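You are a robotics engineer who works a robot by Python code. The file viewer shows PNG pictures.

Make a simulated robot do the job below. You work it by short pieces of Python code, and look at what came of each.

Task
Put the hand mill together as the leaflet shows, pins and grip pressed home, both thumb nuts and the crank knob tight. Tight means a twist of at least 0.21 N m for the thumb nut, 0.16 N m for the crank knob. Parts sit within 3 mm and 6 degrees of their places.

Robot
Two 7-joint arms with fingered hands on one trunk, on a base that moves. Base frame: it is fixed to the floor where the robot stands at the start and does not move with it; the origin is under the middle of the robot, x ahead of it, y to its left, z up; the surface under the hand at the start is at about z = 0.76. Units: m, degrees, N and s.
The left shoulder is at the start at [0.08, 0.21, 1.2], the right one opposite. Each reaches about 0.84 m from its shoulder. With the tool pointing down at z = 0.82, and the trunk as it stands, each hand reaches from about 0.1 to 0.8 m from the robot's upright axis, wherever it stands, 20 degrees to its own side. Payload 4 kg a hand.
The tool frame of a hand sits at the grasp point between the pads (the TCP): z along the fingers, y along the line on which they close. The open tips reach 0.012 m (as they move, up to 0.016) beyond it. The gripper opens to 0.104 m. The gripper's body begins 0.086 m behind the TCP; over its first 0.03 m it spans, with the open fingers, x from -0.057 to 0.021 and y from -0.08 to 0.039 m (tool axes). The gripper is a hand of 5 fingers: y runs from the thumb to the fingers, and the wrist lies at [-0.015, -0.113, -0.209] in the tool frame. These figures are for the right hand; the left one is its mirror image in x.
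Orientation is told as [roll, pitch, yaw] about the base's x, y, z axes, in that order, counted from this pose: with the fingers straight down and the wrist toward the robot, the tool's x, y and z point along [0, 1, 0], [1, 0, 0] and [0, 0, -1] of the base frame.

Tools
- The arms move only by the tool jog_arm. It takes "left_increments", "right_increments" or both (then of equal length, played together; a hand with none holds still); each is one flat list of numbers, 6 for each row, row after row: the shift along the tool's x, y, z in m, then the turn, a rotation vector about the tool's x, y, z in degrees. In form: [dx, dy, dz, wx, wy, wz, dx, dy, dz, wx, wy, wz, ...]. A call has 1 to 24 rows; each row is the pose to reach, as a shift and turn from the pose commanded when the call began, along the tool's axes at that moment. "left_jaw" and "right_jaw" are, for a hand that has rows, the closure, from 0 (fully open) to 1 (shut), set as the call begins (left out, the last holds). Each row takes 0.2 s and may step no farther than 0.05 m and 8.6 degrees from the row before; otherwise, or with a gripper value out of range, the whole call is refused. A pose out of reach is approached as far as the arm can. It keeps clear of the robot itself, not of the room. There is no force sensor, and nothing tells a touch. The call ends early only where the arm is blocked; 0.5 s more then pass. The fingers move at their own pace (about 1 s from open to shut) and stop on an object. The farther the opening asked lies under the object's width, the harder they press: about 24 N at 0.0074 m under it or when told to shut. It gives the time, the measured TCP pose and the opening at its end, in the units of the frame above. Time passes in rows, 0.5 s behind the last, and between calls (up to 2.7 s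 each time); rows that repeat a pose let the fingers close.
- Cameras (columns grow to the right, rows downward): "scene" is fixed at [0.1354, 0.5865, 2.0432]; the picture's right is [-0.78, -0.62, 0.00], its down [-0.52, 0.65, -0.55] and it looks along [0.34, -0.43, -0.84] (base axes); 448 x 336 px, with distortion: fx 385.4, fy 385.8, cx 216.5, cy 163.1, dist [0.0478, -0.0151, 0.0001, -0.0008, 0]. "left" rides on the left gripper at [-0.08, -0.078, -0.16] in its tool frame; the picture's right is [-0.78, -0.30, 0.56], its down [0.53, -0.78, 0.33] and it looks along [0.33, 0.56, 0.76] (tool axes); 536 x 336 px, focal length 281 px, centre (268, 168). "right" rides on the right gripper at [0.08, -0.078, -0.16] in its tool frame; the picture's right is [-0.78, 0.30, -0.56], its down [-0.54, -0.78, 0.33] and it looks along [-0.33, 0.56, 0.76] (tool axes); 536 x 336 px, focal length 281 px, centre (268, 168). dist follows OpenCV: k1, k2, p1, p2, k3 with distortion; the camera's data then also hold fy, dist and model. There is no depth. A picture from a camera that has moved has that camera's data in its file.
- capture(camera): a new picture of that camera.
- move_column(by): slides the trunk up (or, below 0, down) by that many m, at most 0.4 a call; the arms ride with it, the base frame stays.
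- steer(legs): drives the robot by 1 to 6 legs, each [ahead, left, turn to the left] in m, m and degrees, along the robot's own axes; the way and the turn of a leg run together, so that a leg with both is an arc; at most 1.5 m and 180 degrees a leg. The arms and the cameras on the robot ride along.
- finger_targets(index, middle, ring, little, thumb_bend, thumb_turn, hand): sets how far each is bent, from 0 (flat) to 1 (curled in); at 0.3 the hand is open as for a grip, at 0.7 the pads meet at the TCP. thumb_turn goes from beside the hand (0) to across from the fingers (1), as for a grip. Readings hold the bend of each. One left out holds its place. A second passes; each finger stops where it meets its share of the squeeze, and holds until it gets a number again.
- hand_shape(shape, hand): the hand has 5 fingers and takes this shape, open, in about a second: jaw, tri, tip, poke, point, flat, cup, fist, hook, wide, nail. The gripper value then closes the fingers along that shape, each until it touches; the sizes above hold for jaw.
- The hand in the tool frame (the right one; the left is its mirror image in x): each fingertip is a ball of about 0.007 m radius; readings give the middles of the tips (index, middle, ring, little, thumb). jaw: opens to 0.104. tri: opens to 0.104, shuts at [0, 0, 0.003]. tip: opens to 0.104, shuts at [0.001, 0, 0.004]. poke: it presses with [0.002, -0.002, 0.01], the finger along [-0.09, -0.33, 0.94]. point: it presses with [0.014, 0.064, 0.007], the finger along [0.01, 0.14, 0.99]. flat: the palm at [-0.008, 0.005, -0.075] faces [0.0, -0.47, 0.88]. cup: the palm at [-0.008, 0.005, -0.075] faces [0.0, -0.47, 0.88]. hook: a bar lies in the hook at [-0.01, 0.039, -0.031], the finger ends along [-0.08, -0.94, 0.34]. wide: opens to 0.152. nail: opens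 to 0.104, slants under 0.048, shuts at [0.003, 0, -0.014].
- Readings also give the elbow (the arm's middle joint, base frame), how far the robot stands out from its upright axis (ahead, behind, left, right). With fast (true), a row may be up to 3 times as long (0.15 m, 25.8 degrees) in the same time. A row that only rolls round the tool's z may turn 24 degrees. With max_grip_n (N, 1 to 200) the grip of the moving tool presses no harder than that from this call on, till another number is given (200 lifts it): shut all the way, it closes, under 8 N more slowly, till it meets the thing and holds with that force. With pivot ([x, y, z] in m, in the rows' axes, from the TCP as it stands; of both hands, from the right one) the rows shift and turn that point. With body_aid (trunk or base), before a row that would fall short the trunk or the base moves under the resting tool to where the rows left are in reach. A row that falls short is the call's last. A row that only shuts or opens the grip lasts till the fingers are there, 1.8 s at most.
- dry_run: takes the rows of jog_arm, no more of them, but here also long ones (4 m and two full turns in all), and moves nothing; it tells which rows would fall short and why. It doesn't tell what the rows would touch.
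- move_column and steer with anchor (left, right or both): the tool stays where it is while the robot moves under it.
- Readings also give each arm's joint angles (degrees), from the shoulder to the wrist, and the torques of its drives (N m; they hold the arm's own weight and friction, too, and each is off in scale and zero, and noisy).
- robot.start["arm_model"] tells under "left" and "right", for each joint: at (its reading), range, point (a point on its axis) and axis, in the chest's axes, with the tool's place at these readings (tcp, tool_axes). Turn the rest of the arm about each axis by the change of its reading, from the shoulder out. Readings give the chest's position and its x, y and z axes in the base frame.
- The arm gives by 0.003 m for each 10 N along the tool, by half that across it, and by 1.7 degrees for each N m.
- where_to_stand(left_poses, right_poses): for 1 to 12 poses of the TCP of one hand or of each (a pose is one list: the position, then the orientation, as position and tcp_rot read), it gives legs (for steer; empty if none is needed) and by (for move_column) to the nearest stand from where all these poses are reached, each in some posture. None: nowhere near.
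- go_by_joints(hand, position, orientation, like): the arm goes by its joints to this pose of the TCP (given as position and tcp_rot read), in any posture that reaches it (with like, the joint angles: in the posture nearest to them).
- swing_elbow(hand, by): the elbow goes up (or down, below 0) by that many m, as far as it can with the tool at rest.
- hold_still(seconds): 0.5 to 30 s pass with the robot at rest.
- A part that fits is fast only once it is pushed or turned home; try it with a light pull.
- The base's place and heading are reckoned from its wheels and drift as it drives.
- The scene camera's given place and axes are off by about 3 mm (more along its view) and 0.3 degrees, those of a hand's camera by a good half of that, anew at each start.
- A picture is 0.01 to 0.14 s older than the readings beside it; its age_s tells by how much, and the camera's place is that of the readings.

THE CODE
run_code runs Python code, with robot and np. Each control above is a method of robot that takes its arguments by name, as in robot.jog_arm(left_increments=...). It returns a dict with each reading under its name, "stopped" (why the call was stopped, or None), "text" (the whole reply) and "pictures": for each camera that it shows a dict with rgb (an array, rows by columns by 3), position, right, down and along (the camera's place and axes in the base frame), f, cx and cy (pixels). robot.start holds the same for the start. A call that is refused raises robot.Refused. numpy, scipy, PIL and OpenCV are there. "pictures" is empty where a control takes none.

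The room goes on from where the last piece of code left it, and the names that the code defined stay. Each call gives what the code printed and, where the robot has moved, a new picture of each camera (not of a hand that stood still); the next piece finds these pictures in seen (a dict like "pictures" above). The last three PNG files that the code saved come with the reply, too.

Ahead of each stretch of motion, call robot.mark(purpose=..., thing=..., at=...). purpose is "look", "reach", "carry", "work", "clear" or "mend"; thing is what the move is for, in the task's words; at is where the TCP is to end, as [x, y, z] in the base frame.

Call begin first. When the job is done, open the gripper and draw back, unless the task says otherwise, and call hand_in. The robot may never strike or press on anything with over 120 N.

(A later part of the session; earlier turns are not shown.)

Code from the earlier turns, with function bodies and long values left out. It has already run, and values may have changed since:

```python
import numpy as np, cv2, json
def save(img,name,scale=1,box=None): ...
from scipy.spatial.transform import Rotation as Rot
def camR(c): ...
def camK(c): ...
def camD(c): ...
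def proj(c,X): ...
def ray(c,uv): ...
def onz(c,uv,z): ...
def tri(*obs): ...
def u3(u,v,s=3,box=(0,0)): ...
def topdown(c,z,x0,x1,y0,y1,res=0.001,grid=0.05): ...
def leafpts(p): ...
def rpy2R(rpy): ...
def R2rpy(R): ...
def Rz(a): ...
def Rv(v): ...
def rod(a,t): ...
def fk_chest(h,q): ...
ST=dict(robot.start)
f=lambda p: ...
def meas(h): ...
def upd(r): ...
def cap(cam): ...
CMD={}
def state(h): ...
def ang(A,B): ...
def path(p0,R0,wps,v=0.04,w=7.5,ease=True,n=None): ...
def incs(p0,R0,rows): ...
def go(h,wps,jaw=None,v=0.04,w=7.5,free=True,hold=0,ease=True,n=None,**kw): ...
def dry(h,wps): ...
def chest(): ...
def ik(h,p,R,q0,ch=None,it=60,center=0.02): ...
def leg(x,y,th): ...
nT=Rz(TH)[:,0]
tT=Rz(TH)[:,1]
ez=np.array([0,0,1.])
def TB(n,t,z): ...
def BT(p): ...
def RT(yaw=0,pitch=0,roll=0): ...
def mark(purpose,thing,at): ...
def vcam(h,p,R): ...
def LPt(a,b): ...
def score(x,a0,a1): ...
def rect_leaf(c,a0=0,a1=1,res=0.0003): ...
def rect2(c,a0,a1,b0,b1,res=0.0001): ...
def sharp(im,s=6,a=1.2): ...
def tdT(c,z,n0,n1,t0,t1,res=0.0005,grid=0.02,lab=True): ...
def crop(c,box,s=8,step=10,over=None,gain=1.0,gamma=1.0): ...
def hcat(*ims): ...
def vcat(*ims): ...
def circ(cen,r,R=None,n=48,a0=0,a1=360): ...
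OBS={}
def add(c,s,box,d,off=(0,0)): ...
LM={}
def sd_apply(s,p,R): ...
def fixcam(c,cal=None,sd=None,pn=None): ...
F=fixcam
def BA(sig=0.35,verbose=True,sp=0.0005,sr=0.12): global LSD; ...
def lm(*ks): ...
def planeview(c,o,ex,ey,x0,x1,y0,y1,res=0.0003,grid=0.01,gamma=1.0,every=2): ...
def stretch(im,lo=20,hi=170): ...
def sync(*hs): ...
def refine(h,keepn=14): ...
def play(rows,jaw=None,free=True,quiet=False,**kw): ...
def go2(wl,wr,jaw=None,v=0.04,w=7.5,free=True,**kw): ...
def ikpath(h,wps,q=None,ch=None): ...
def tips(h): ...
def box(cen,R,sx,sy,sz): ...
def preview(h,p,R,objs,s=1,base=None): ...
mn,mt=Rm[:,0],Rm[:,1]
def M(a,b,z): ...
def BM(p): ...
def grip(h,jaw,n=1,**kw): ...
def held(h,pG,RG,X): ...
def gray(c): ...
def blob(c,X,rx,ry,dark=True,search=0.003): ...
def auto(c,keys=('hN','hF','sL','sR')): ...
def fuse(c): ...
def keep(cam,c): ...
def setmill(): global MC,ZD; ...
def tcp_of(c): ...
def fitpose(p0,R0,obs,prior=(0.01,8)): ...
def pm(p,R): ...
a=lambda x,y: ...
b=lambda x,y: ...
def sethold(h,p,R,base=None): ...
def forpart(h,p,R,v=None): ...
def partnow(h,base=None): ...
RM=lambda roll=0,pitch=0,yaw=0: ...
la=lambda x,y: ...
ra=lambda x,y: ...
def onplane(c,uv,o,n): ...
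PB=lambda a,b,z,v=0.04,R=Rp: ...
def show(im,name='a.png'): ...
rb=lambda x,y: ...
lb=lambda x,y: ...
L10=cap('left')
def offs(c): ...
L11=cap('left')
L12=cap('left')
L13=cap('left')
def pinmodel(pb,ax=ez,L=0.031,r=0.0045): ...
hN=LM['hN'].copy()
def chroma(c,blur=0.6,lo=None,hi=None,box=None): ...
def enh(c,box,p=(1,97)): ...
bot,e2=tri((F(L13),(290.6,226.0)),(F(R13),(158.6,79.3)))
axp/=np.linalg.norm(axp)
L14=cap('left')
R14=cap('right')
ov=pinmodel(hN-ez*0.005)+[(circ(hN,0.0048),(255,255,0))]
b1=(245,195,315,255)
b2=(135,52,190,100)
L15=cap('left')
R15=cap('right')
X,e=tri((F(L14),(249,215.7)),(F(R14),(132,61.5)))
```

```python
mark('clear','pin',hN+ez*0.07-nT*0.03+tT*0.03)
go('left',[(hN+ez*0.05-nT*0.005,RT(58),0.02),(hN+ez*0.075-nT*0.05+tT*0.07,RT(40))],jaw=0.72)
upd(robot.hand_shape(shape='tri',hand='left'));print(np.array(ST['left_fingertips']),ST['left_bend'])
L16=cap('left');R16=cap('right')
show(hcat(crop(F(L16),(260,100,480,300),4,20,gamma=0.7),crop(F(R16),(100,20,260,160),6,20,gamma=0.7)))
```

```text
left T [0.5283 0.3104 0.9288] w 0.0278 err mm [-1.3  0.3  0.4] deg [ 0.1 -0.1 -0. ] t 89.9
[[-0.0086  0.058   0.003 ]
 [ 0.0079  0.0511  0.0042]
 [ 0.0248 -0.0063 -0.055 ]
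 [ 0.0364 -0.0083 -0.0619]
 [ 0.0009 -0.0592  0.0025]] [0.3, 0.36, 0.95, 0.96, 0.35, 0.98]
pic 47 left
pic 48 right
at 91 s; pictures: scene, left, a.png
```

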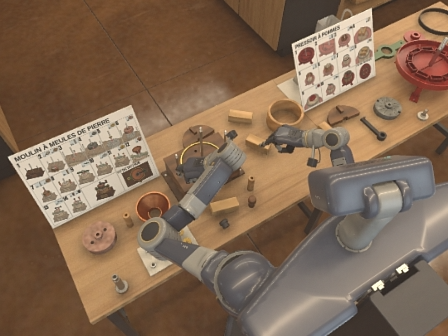

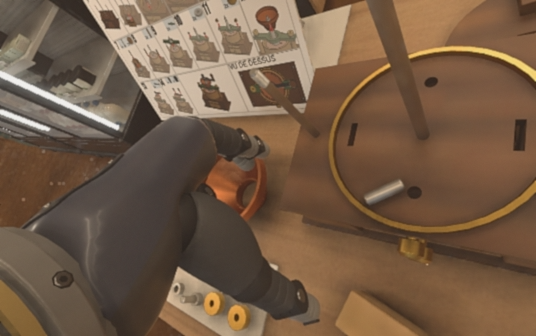

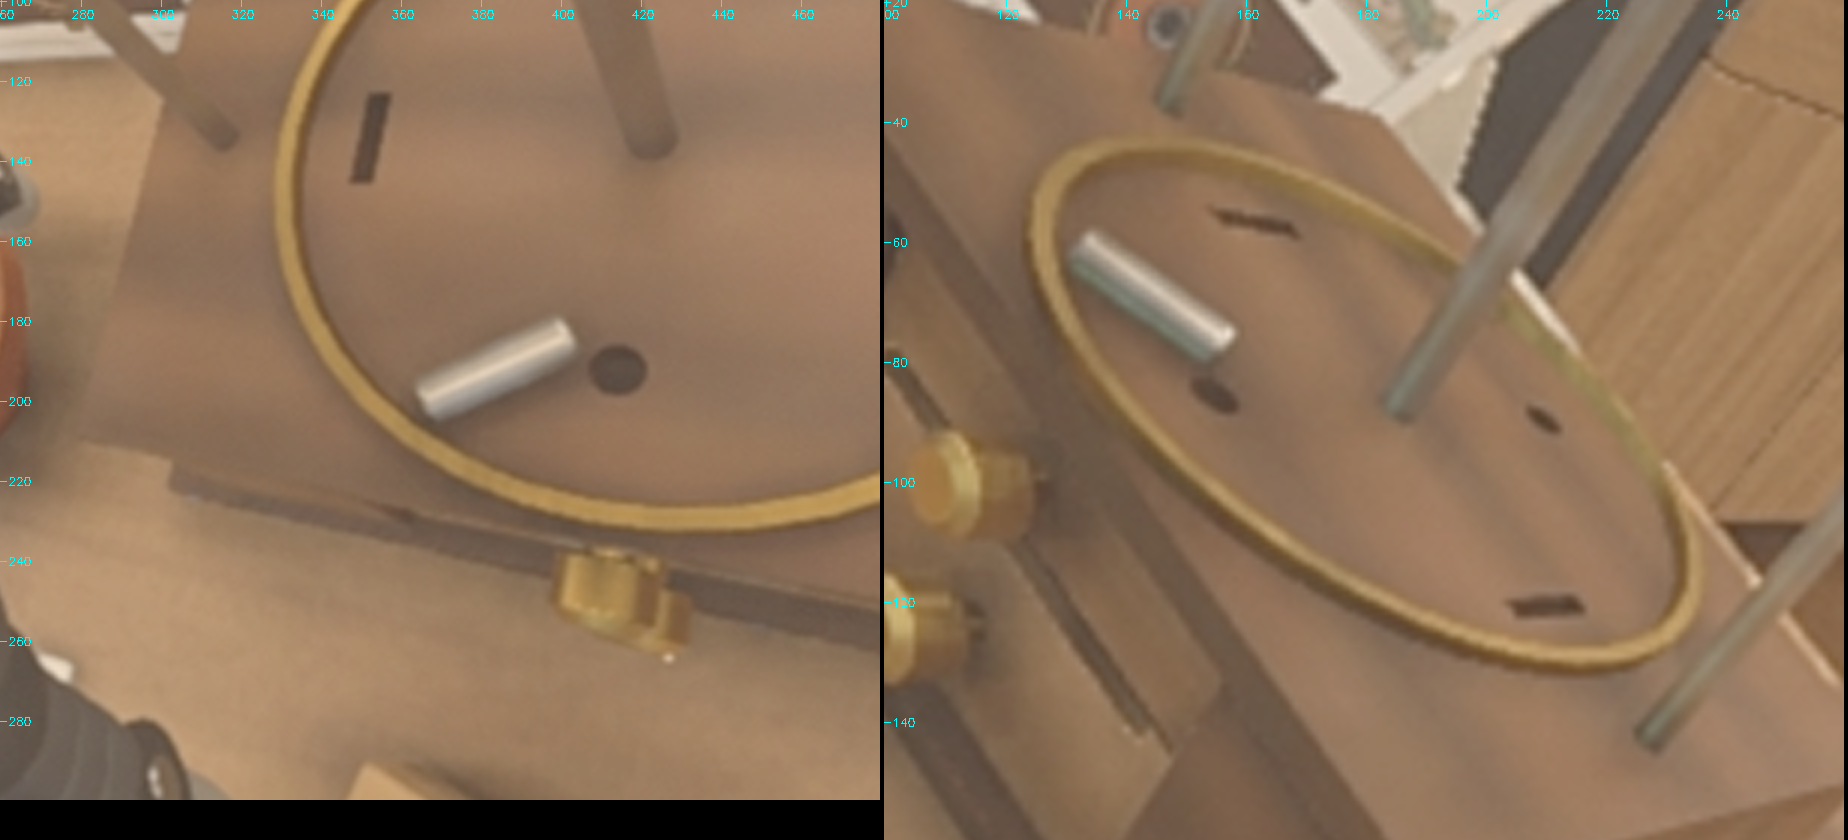

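```python
auto(L16);auto(R16);BA(sp=0.0005,sr=0.08,verbose=False);setmill()
e1=tri((F(L16),u3(427,402,4,(260,100))),(F(R16),u3(1080-884,244,6,(100,20))));e2=tri((F(L16),u3(568,333,4,(260,100))),(F(R16),u3(1223-884,343,6,(100,20))))
print(BM(e1[0]),e1[1],BM(e2[0]),e2[1],np.linalg.norm(e1[0]-e2[0]))
Rpin=RT(-15);pB=LM['pinB']*[1,1,0]+ez*0.7905-Rpin[:,1]*0.001
mark('reach','pin',pB)
go('left',[(TB(0.44,0.45,0.89),RT(5)),(pB+ez*0.03,Rpin,0.03)],jaw=0.75)
L17=cap('left');print(np.array(ST['left_fingertips']))
X=LM['pinB'];p,R=tcp_of(L17)
show(crop(F(L17),(230,160,360,280),8,over=[circ(X-ez*0.001,0.005),circ(X*[1,1,0]+ez*0.773,0.008)]+[(p+R@np.array(x),(255,0,0)) for x in ST['left_fingertips']]),'a.png')
print(BT(onz(F(L17),proj(F(L17),X),X[2])),BT(offs(L17)))
```

```text
47 hN [413.1 191.9] off mm [-0.5  0.7  0. ] contrast 36 area 1.06 was None
47 hF [430.6  81.6] off mm [-0.6  0.1  0. ] contrast 55 area 0.95 was None
47 sL [352.2 133.5] off mm [-0.6  0.3  0. ] contrast 49 area 0.98 was None
48 hN [154.5  84.9] off mm [1.4 1.2 0. ] contrast 33 area 1.08 was None
48 hF [209.4  89.6] off mm [1.4 0.  0. ] contrast 51 area 0.80 was None
48 sL [162.2  56.8] off mm [1.8 0.6 0. ] contrast 45 area 0.88 was None
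48 sR [210.3 120.6] off mm [ 1.2 -0.3  0. ] contrast 54 area 0.92 was None
 big 2 bLN [-0.1  0.9]
 big 10 bLN [-0.5  0.9]
rms px 0.22076207090493538 prior rms 0.41176222083351516
mill [0.6291 0.2407 0.8534]
[-0.0631  0.0327  0.8597] [[-0.4, 0.3], [0.3, 0.2]] [-0.0452  0.0082  0.8596] [[-0.3, 0.2], [0.2, 0.1]] 0.030337660463768165
left T [0.3958 0.5163 0.8211] w 0.0238 err mm [ 0.4 -1.3  0.6] deg [ 0.  -0.2  0.2] t 94.3
pic 49 left
[[-0.0078  0.02    0.0029]
 [ 0.0089  0.0201  0.0042]
 [ 0.0248 -0.0063 -0.055 ]
 [ 0.0372 -0.0078 -0.0621]
 [-0.0001 -0.0214  0.0032]]
[0.3964 0.5174 0.7948] [ 0.0003 -0.0014  0.001 ]
at 94 s; pictures: scene, left, a.png
```

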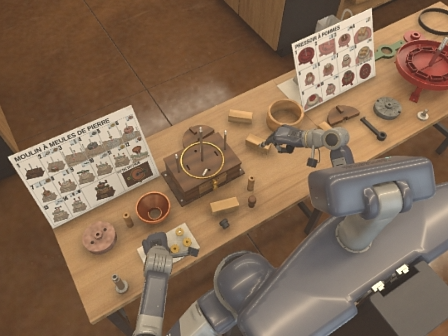

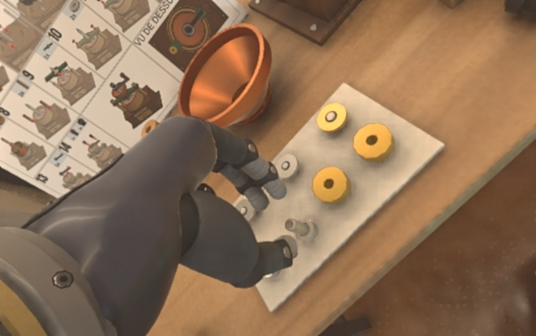

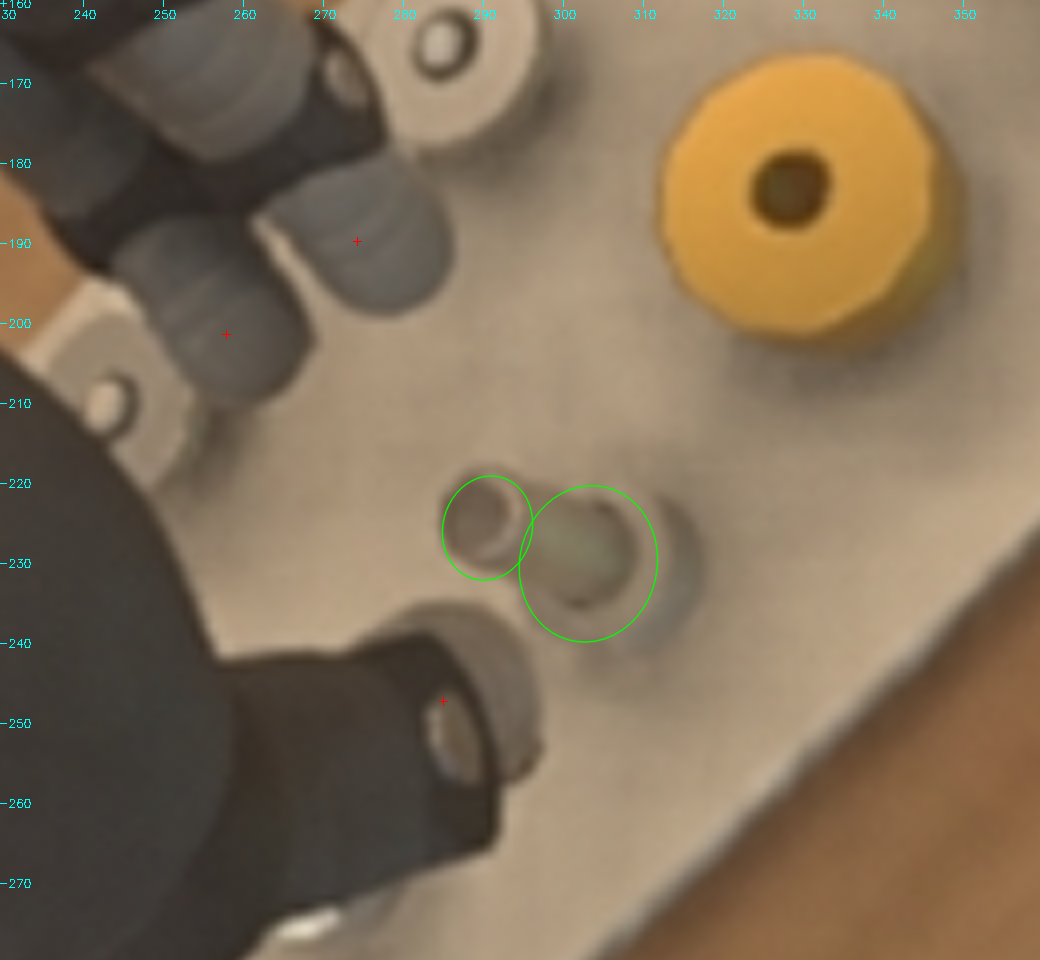

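```python
pB2=pB+Rpin[:,0]*0.0008-offs(L17)*0.5
go('left',[(pB2,Rpin)],v=0.015,jaw=0.8)
grip('left',1,n=4,max_grip_n=9)
L18=cap('left')
hF=LM['hF'].copy();hN=LM['hN'].copy();RpF=RT(-66)
mark('carry','pin',hF+ez*0.036)
go('left',[(pB2+ez*0.016,Rpin,0.008),(pB2+ez*0.04,Rpin,0.02)])
L19=cap('left');print(np.array(ST['left_fingertips'])[[0,1,4]],ST['left_width'])
show(hcat(crop(F(L18),(235,170,335,280),9),crop(F(L19),(235,170,335,280),9)),'a.png')
wp=[(TB(0.47,0.46,0.95),RT(-35)),(M(-0.04,0.135,1.01),RT(-60)),(M(0.042,0.075,1.005),RpF),(M(0.053,0.012,0.97),RpF),(hF+ez*0.06,RpF),(hF+ez*0.0365,RpF,0.015)]
ikpath('left',wp);r=dry('left',wp)
```

```text
left T [0.395  0.5183 0.7903] w 0.0186 err mm [-0.4 -0.8  0.3] deg [ 0.1 -0.1  0.2] t 95.5
left grip w 0.0002 bend [0.7, 0.7, 1.0, 1.0, 0.69, 1.0] err [-0.1 -1.   0.3] t 97.2
[[-0.0092  0.0061  0.0044]
 [ 0.0082  0.0061  0.0042]
 [ 0.025  -0.0072 -0.0616]
 [ 0.0362 -0.0083 -0.0676]
 [-0.0001 -0.0081  0.0028]]
pic 50 left
left T [0.3966 0.5184 0.8287] w 0.0001 err mm [ 1.1 -0.7 -1.3] deg [ 0.1 -0.1  0.2] t 99.3
pic 51 left
[[-0.0092  0.0061  0.0044]
 [ 0.0082  0.0061  0.0042]
 [-0.0001 -0.0081  0.0028]] 0.0001
left [0.47 0.46 0.95] [ 73.  85. -95. 107.  84. -50.  -1.] err 0.0 0.0 elbow [0.15 0.72 1.17]
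left [0.5876 0.3753 1.01  ] [ 41.  86. -81.  72. 104. -66. -34.] err 0.0 0.0 elbow [0.29 0.64 1.18]
left [0.6702 0.3162 1.005 ] [ 17.  84. -69.  38.  98. -73. -50.] err 0.0 0.0 elbow [0.36 0.54 1.16]
left [0.682  0.2533 0.97  ] [  6.  82. -66.  29.  92. -69. -50.] err 0.0 0.0 elbow [0.38 0.48 1.15]
left [0.6783 0.2415 0.9133] [  4.  75. -62.  28.  87. -65. -53.] err 0.0 0.0 elbow [0.37 0.47 1.12]
left [0.6783 0.2415 0.8898] [  2.  73. -58.  25.  84. -64. -55.] err 0.0 0.0 elbow [0.37 0.46 1.1 ]
every row is in reach
left fingertips at the last pose, as now bent (base frame): [[0.71, -0.018, 0.886], [0.728, -0.017, 0.886], [0.743, -0.005, 0.955], [0.755, -0.003, 0.961], [0.718, -0.003, 0.887]]
at 99 s; pictures: scene, left, a.png
```

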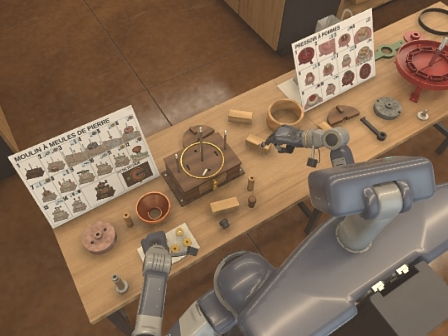

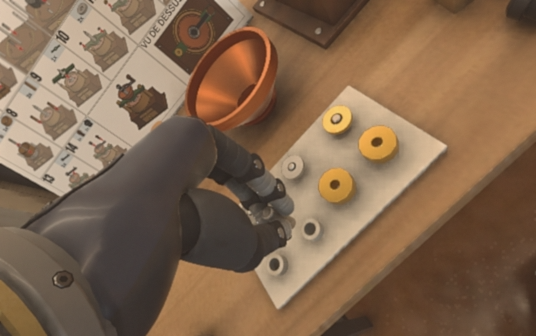

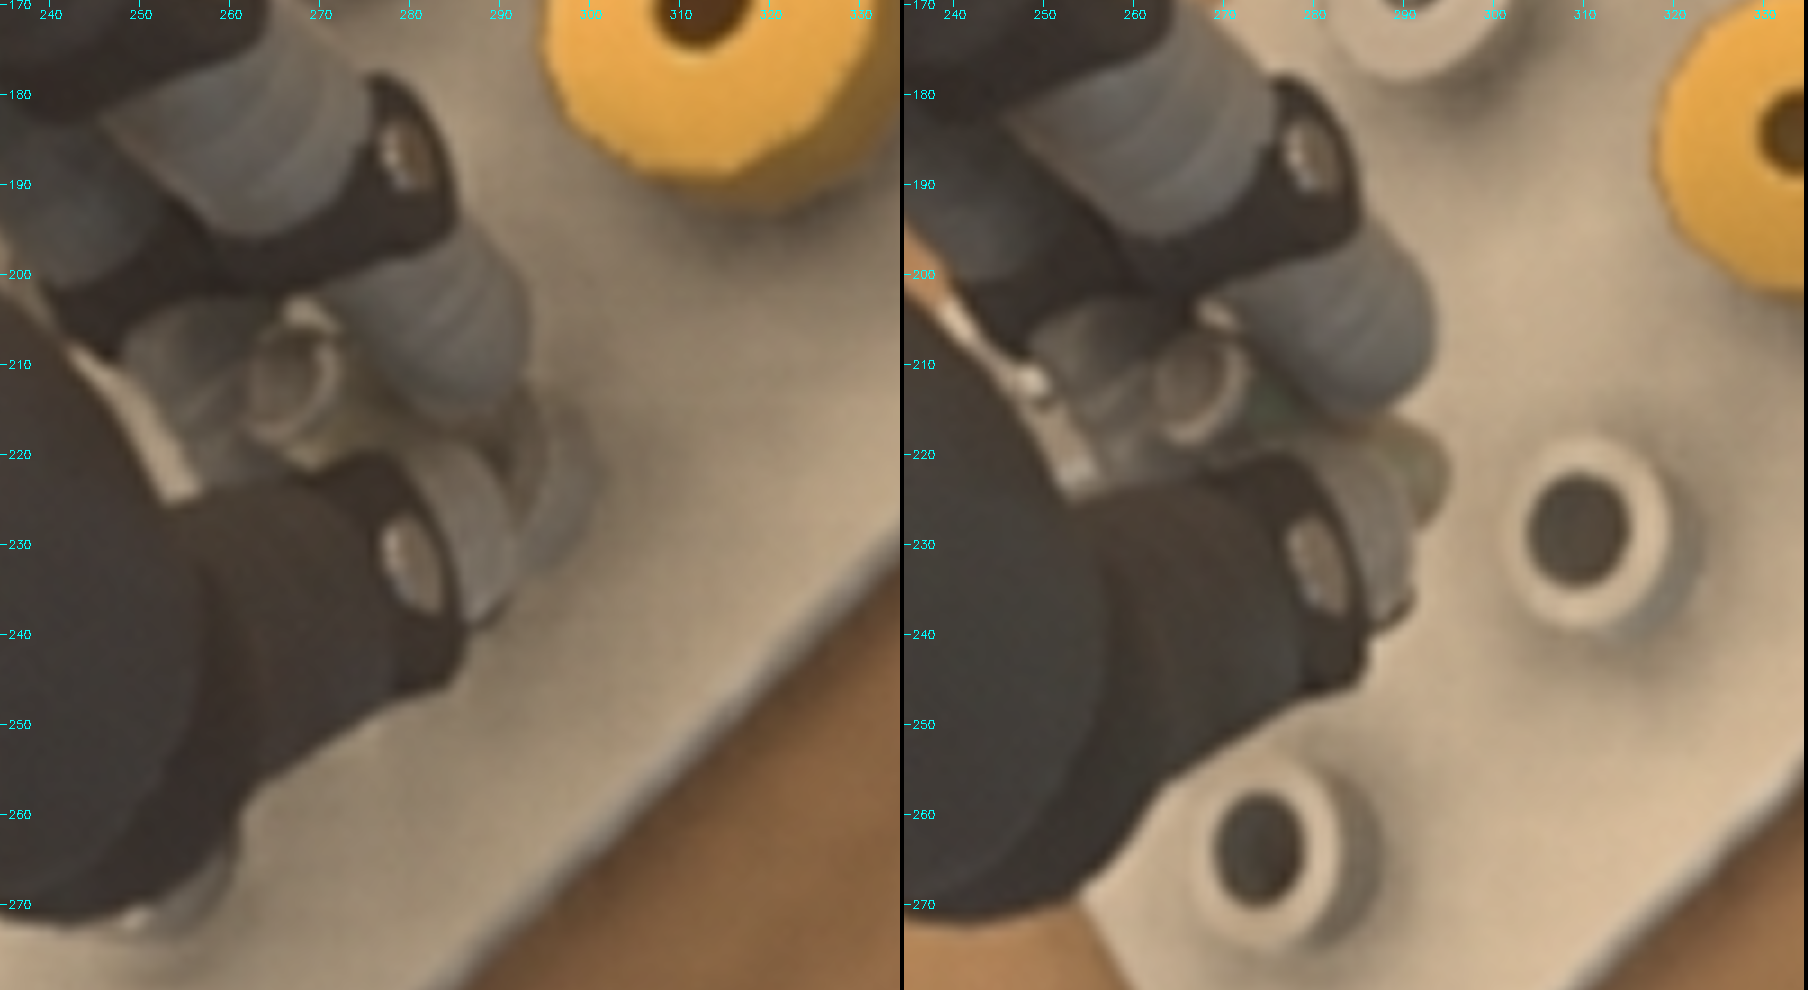

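```python
off=-RpF[:,1]*0.002
wp=[(TB(0.47,0.46,0.95),RT(-35)),(M(-0.04,0.135,1.01),RT(-60)),(M(0.042,0.075,1.005),RpF),(M(0.053,0.012,0.97),RpF),(hF+off+ez*0.06,RpF,0.03),(hF+off+ez*0.035,RpF,0.015)]
go('left',wp);state('left')
L20=cap('left');R20=cap('right');print(np.array(ST['left_fingertips'])[[0,1,4]])
auto(R20,('hN','sR','sL'));auto(L20,('sR',))
ov=pinmodel(hF+ez*0.0085,r=0.005)+[(circ(hF,0.005),(255,255,0))]
u=proj(F(R20),hF+ez*0.02);b1=(250,190,320,250);b2=(u[0]-26,u[1]-26,u[0]+26,u[1]+22)
show(vcat(hcat(crop(enh(F(L20),b1,(1,98)),b1,11),crop(enh(F(L20),b1,(1,98)),b1,11,over=ov)),hcat(crop(enh(F(R20),b2),b2,15),crop(chroma(F(R20),box=b2),b2,15,over=ov))))
```

```text
left T [0.6756 0.241  0.8879] w 0.0 err mm [-1.9 -2.3 -0.4] deg [ 0.  -0.1 -0.1] t 103.6
left t 103.6 pos [ 0.7172 -0.0109  0.8879] rpy [0.1, 0.0, -86.6] w 0.0 q [6.8, 78.9, -88.0, 30.2, 112.1, -56.0, -53.9] bend [0.7, 0.7, 1.0, 1.0, 0.69, 1.0]
pic 52 left
pic 53 right
[[-0.0089  0.0049  0.0044]
 [ 0.0082  0.0061  0.0042]
 [-0.0007 -0.0075  0.0022]]
53 hN [154.5  84.9] off mm [1.7 2.2 0. ] contrast 30 area 1.08 was None
53 sR [210.3 120.6] off mm [1.6 0.8 0. ] contrast 48 area 0.93 was None
53 sL [162.1  56.7] off mm [2.  1.9 0. ] contrast 38 area 0.88 was None
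52 sR [349.4 144.4] off mm [-1.2 -0.9  0. ] contrast 50 area 1.00 was None
at 104 s; pictures: scene, left, a.png
```

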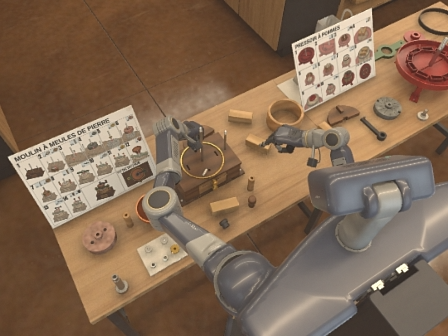

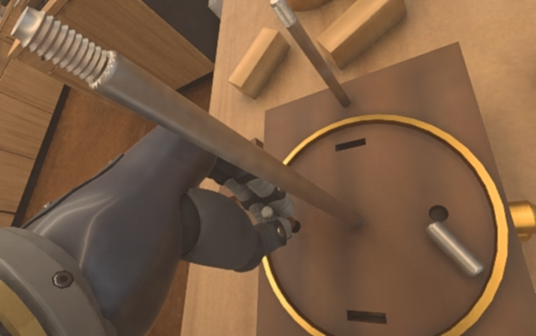

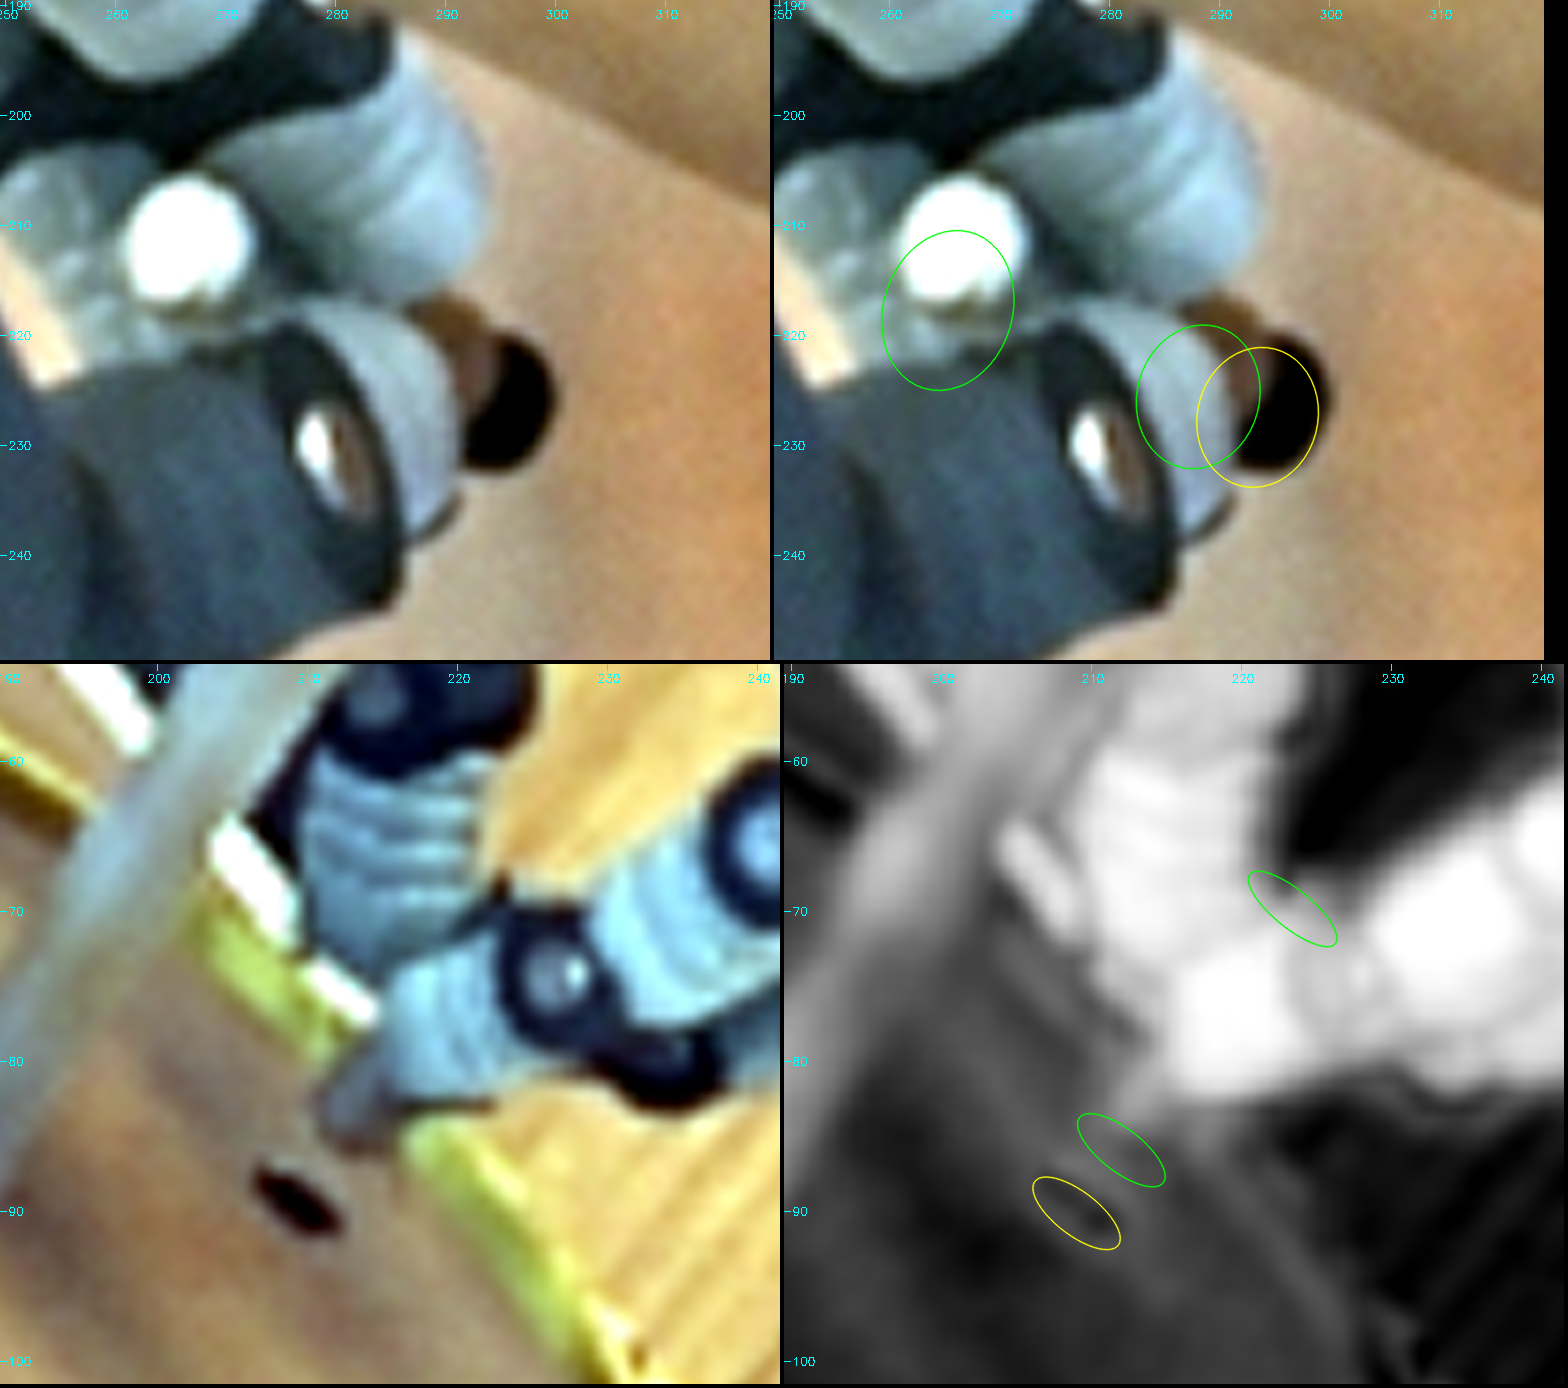

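```python
auto(L20,('sL',));OBS[L20['id'],'hF']=np.array([294.5,226.05]);auto(R20,('hF',))
BA(sp=0.0005,sr=0.08,verbose=False);setmill();hF=LM['hF'].copy();hN=LM['hN'].copy()
for c in (L20,R20): print(proj(F(c),hF)-OBS[c['id'],'hF'])
bot,e2=tri((F(L20),(289.2,223.0)),(F(R20),(213.5,84.0)))
d=ray(F(L20),(266.3,211.5));c0=F(L20)['position']
ts=np.linspace(0.17,0.21,400);pts_=c0+ts[:,None]*d;top=pts_[np.argmin(abs(np.linalg.norm(pts_-bot,axis=1)-0.0303))]
print(BT(bot-hF)*1000,e2,BT(top-hF)*1000,proj(F(R20),top),'tcp',BT(tcp_of(L20)[0]-hF)*1000,BT(CMD['left'][0]-hF)*1000)
axp=(top-bot)/np.linalg.norm(top-bot);print(np.degrees(BT(axp)[:2]))
ov=pinmodel(bot,axp,0.0303,0.005)+[(circ(hF,0.005),(255,255,0))]
show(hcat(crop(enh(F(L20),b1,(1,98)),b1,12,over=ov),crop(enh(F(R20),b2),b2,15,over=ov)))
```

```text
52 sL [364.9 316.4] off mm [-1.3 -0.5  0. ] contrast 39 area 1.02 was None
53 hF [209.3  89.5] off mm [1.7 1.4 0. ] contrast 37 area 0.80 was None
 big 10 bLN [-0.5  0.9]
rms px 0.2193144261120208 prior rms 0.4455879557854084
mill [0.6287 0.2408 0.8539]
[0.108  0.2428]
[0.093 0.002]
[-1.351  -0.6728 11.6867] [[-0.5, -0.4], [-0.3, -0.0]] [-1.2868 -2.7048 41.8994] [225.2739  69.1605] tcp [-1.6368 -0.1097 34.1992] [-0.7849  1.4479 34.4177]
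[ 0.1216 -3.8449]
at 104 s; pictures: a.png
```

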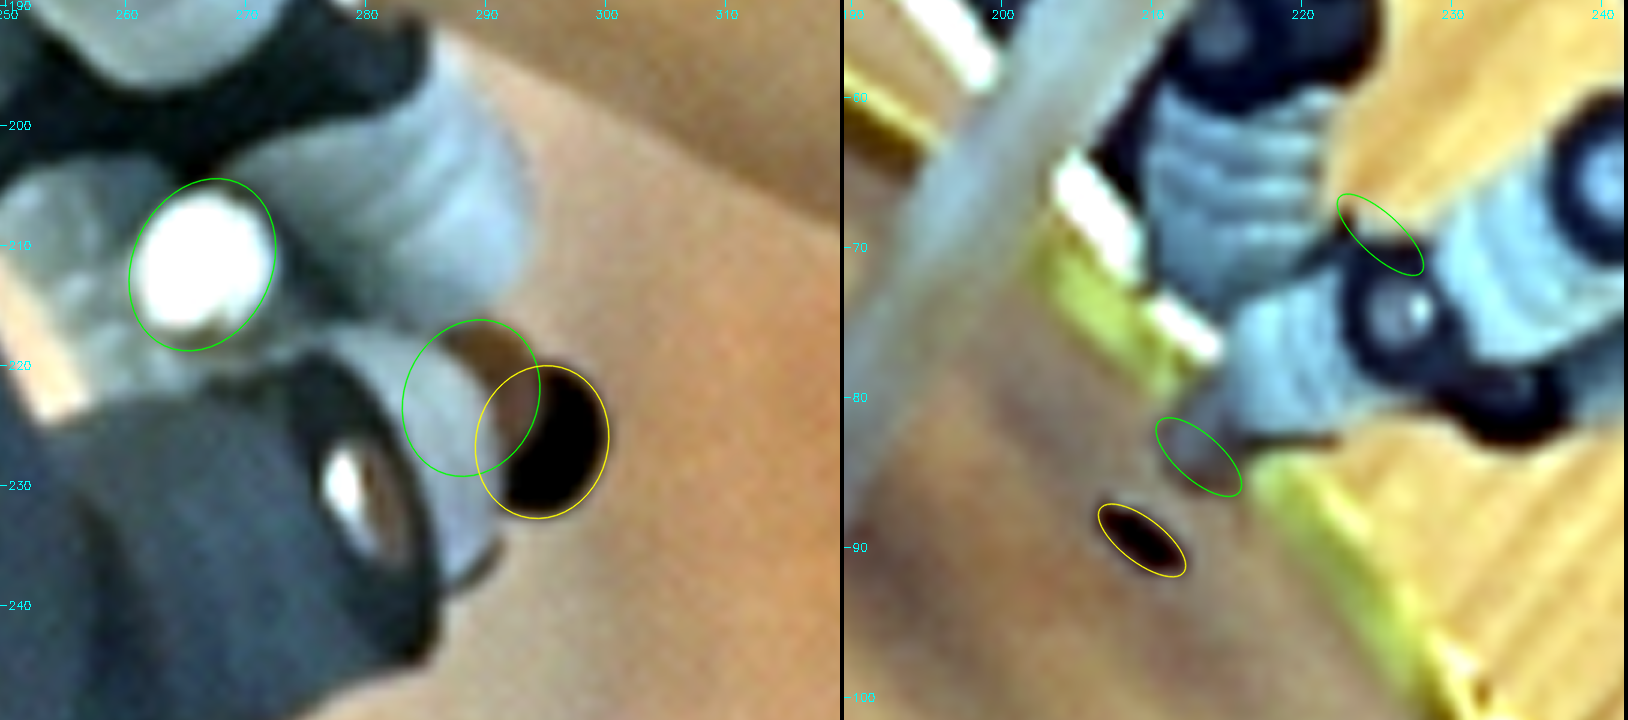

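```python
sethold('left',bot,Rot.align_vectors([axp],[ez])[0].as_matrix())
mark('work','pin',forpart('left',hF-ez*0.01,np.eye(3))[0])
go('left',[forpart('left',hF+ez*0.004,np.eye(3),0.004)],free=False)
L21=cap('left');R21=cap('right');auto(R21,('hN','sR','sL'));auto(L21,('sR','sL'));BA(sp=0.0005,sr=0.08,verbose=False)
ov=pinmodel(hF+ez*0.004,ez,0.029,0.005)+[(circ(hF,0.005),(255,255,0))]
b1=(255,195,310,245);b2=(195,68,232,101)
show(vcat(hcat(crop(enh(F(L21),b1,(1,98)),b1,14),crop(enh(F(L21),b1,(1,98)),b1,14,over=ov)),hcat(crop(enh(F(R21),b2),b2,20),crop(enh(F(R21),b2),b2,20,over=ov))))
```

```text
left T [0.6776 0.2453 0.8808] w 0.0 err mm [-0.8  0.2  0.4] deg [-0.   0.2 -0. ] t 104.7
pic 54 left
pic 55 right
55 hN [154.6  85.1] off mm [1.4 1.5 0. ] contrast 31 area 1.01 was None
55 sR [210.3 120.6] off mm [1.3 0.6 0. ] contrast 48 area 0.90 was None
55 sL [162.2  56.8] off mm [1.8 1.4 0. ] contrast 34 area 0.89 was None
54 sR [349.2 140.5] off mm [ 0.5 -0.   0. ] contrast 54 area 0.99 was None
54 sL [360.3 313.9] off mm [ 0.5 -0.1  0. ] contrast 40 area 1.03 was None
 big 10 bLN [-0.5  1. ]
rms px 0.21777489383522897 prior rms 0.4432509889100809
at 105 s; pictures: scene, left, a.png
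```

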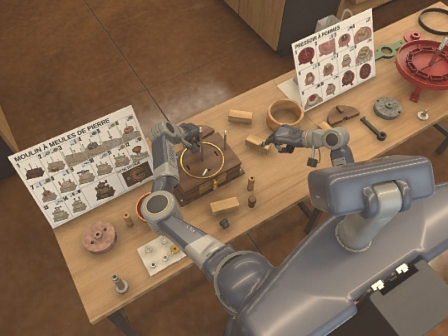

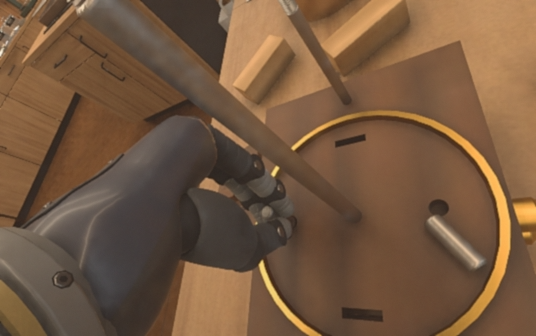

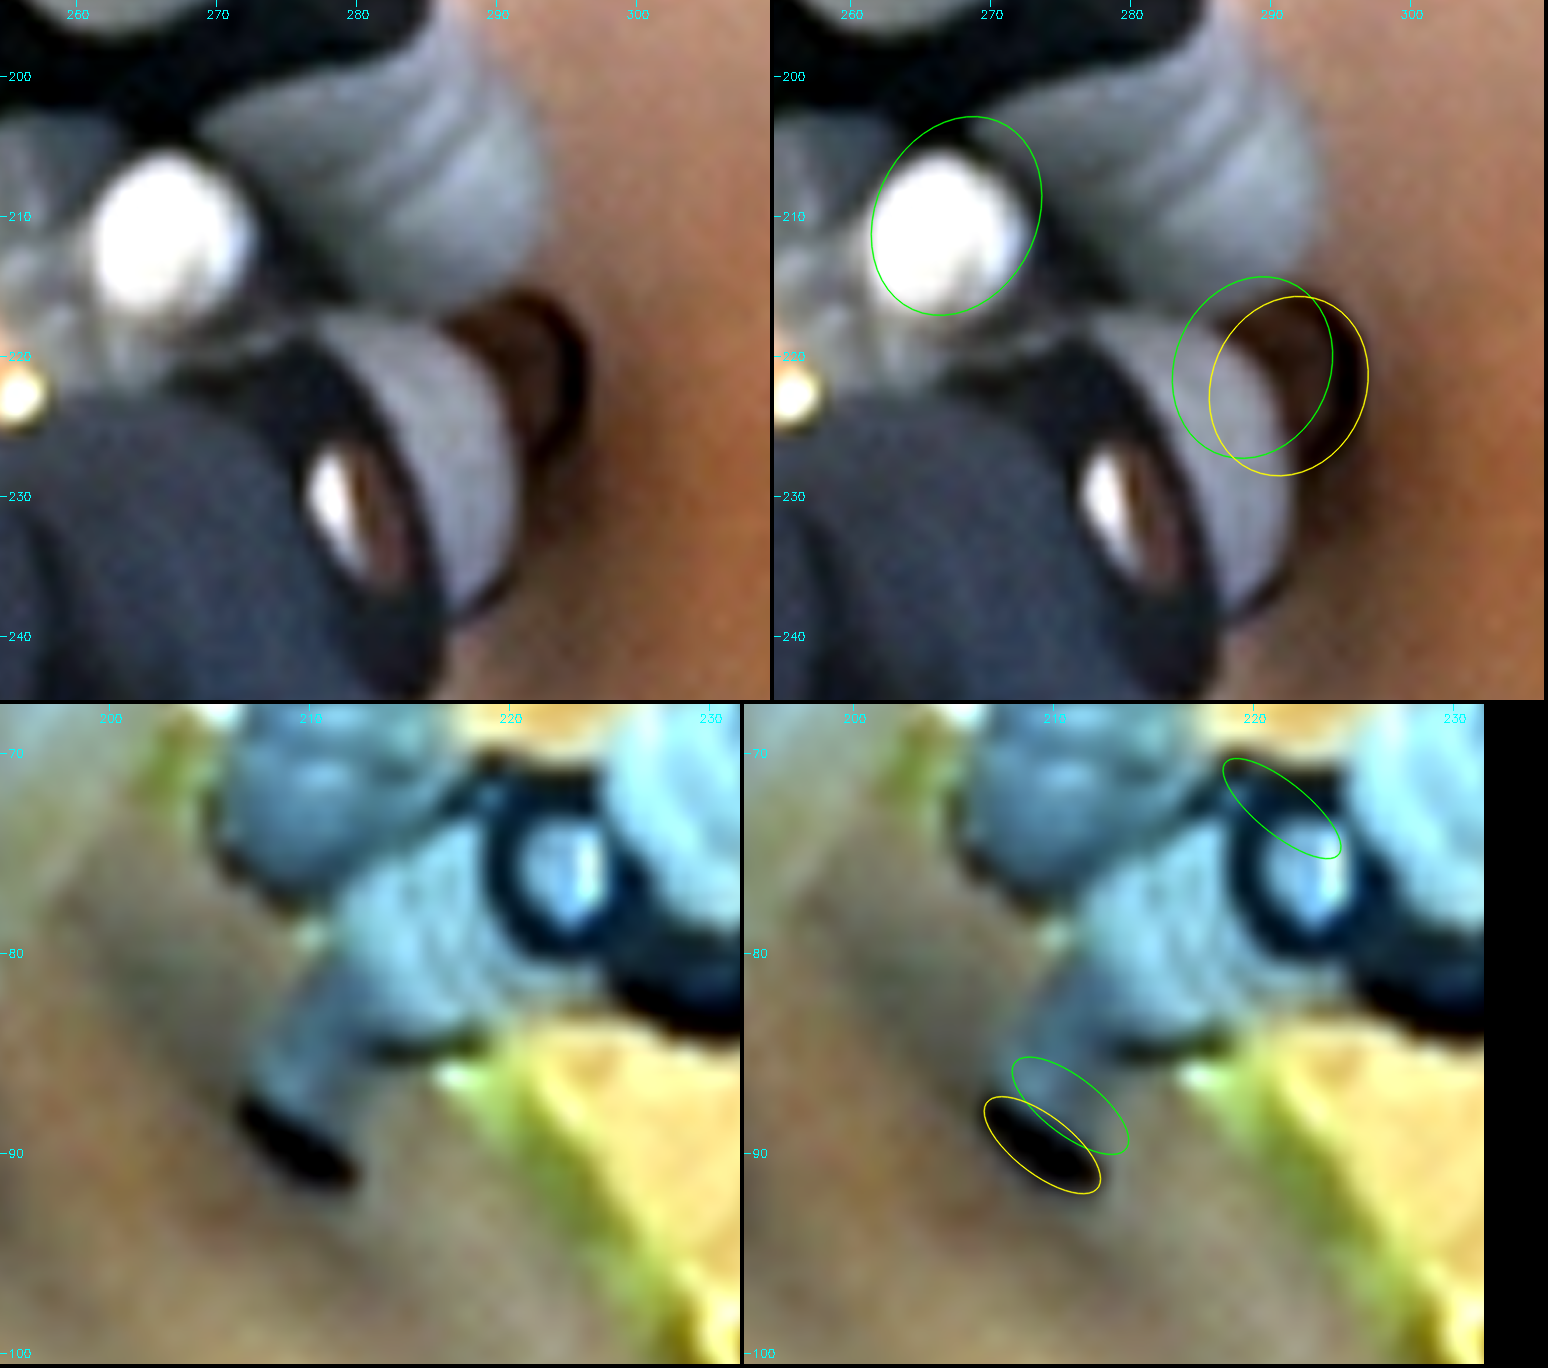

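```python
sethold('left',hF+ez*0.004+mt*0.0012+mn*0.0001,np.eye(3))
go('left',[forpart('left',hF+ez*0.003,np.eye(3),0.002),forpart('left',hF-ez*0.004,np.eye(3),0.002)],free=False,ease=False)
L22=cap('left');R22=cap('right');print(np.array(ST['left_fingertips'])[[0,1,4]],ST['left_joint torques'])
ov=pinmodel(hF-ez*0.004,ez,0.029,0.005)+[(circ(hF,0.005),(255,255,0))]
show(vcat(hcat(crop(enh(F(L22),b1,(1,98)),b1,14),crop(enh(F(L22),b1,(1,98)),b1,14,over=ov)),hcat(crop(enh(F(R22),b2),b2,20),crop(enh(F(R22),b2),b2,20,over=ov))))
```

```text
left T [0.6776 0.245  0.8747] w 0.0 err mm [-0.7  1.1  2.3] deg [-0.2  0.   0.1] t 106.0
pic 56 left
pic 57 right
[[-0.0089  0.0049  0.0044]
 [ 0.0087  0.0049  0.0036]
 [-0.0007 -0.0075  0.0022]] [-1.12, 16.68, 2.28, 0.23, 0.42, 0.13, 0.02]
at 106 s; pictures: scene, left, a.png
```

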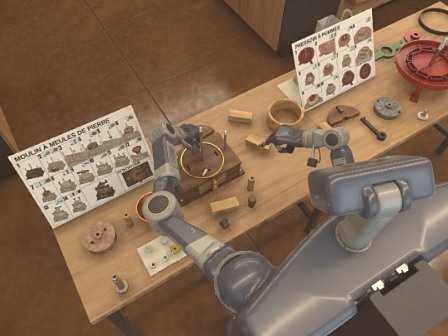

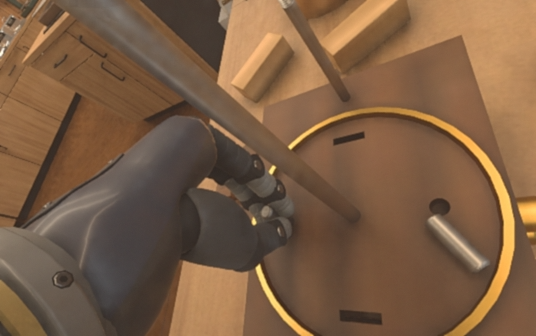

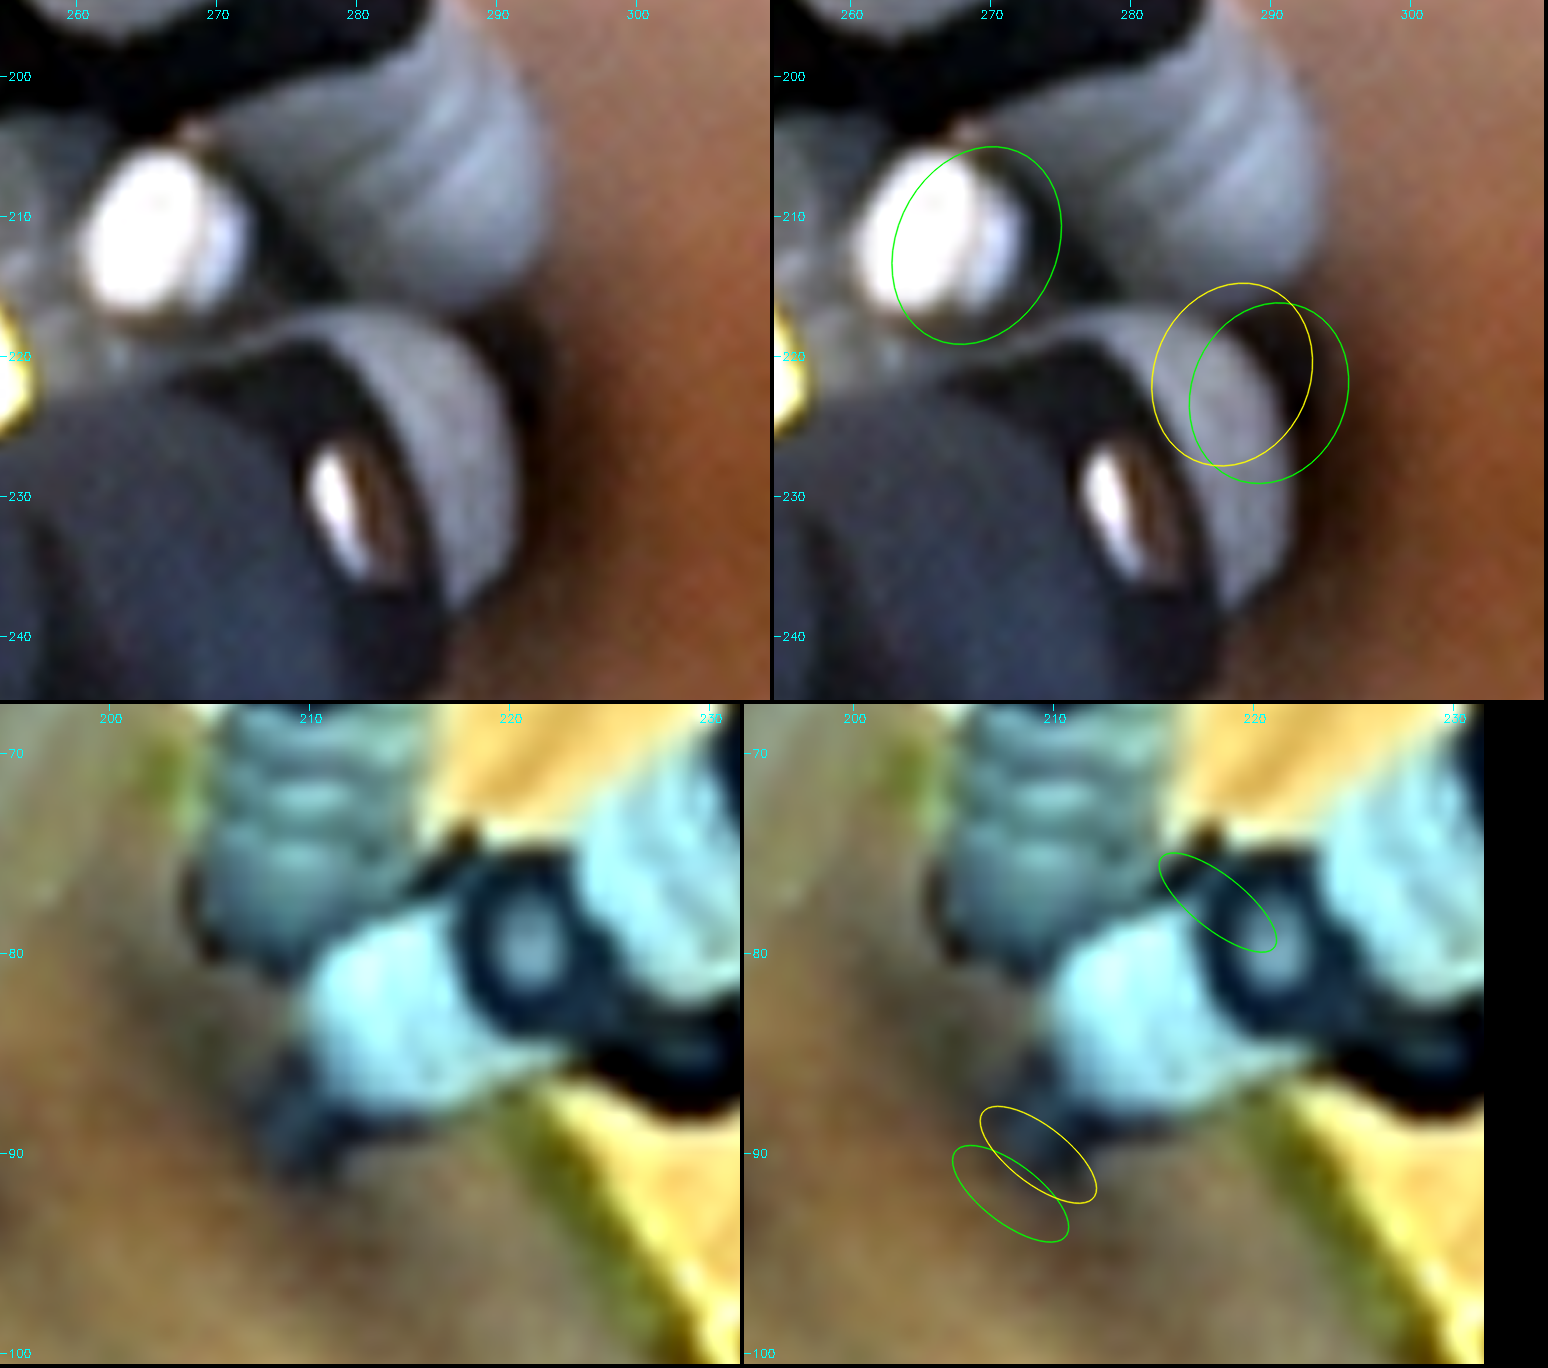

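```python
go('left',[forpart('left',hF-ez*0.011,np.eye(3),0.002)],free=False,ease=False)
L22=cap('left');R22=cap('right');print(np.array(ST['left_fingertips'])[[0,1,4]],ST['left_joint torques'])
def pintop(c,uv,h):
    """height of a pin's top over hole h, from one view"""
    zs=np.arange(0.005,0.04,0.0001);e=np.linalg.norm(proj(F(c),h+zs[:,None]*ez)-uv,axis=1);return round(zs[e.argmin()],4),round(e.min(),1)
ov=[circ(hF+ez*0.02,0.005),circ(hF+ez*0.025,0.005),(circ(hF,0.005),(255,255,0))]
b1=(250,190,305,240)
show(vcat(hcat(crop(enh(F(L22),b1,(1,99)),b1,14),crop(enh(F(L22),b1,(1,99)),b1,14,over=ov)),hcat(crop(enh(F(R22),b2),b2,20),crop(enh(F(R22),b2),b2,20,over=ov))))
```

```text
left T [0.677  0.2446 0.8708] w 0.0002 err mm [-1.3  0.7  5.4] deg [-0.4 -0.2 -0. ] t 107.3
pic 58 left
pic 59 right
[[-0.0092  0.0044  0.0041]
 [ 0.0089  0.0049  0.0032]
 [-0.0007 -0.0075  0.0022]] [-1.6, 13.36, 0.83, -0.21, -0.17, -0.16, 0.01]
at 107 s; pictures: scene, left, a.png
```

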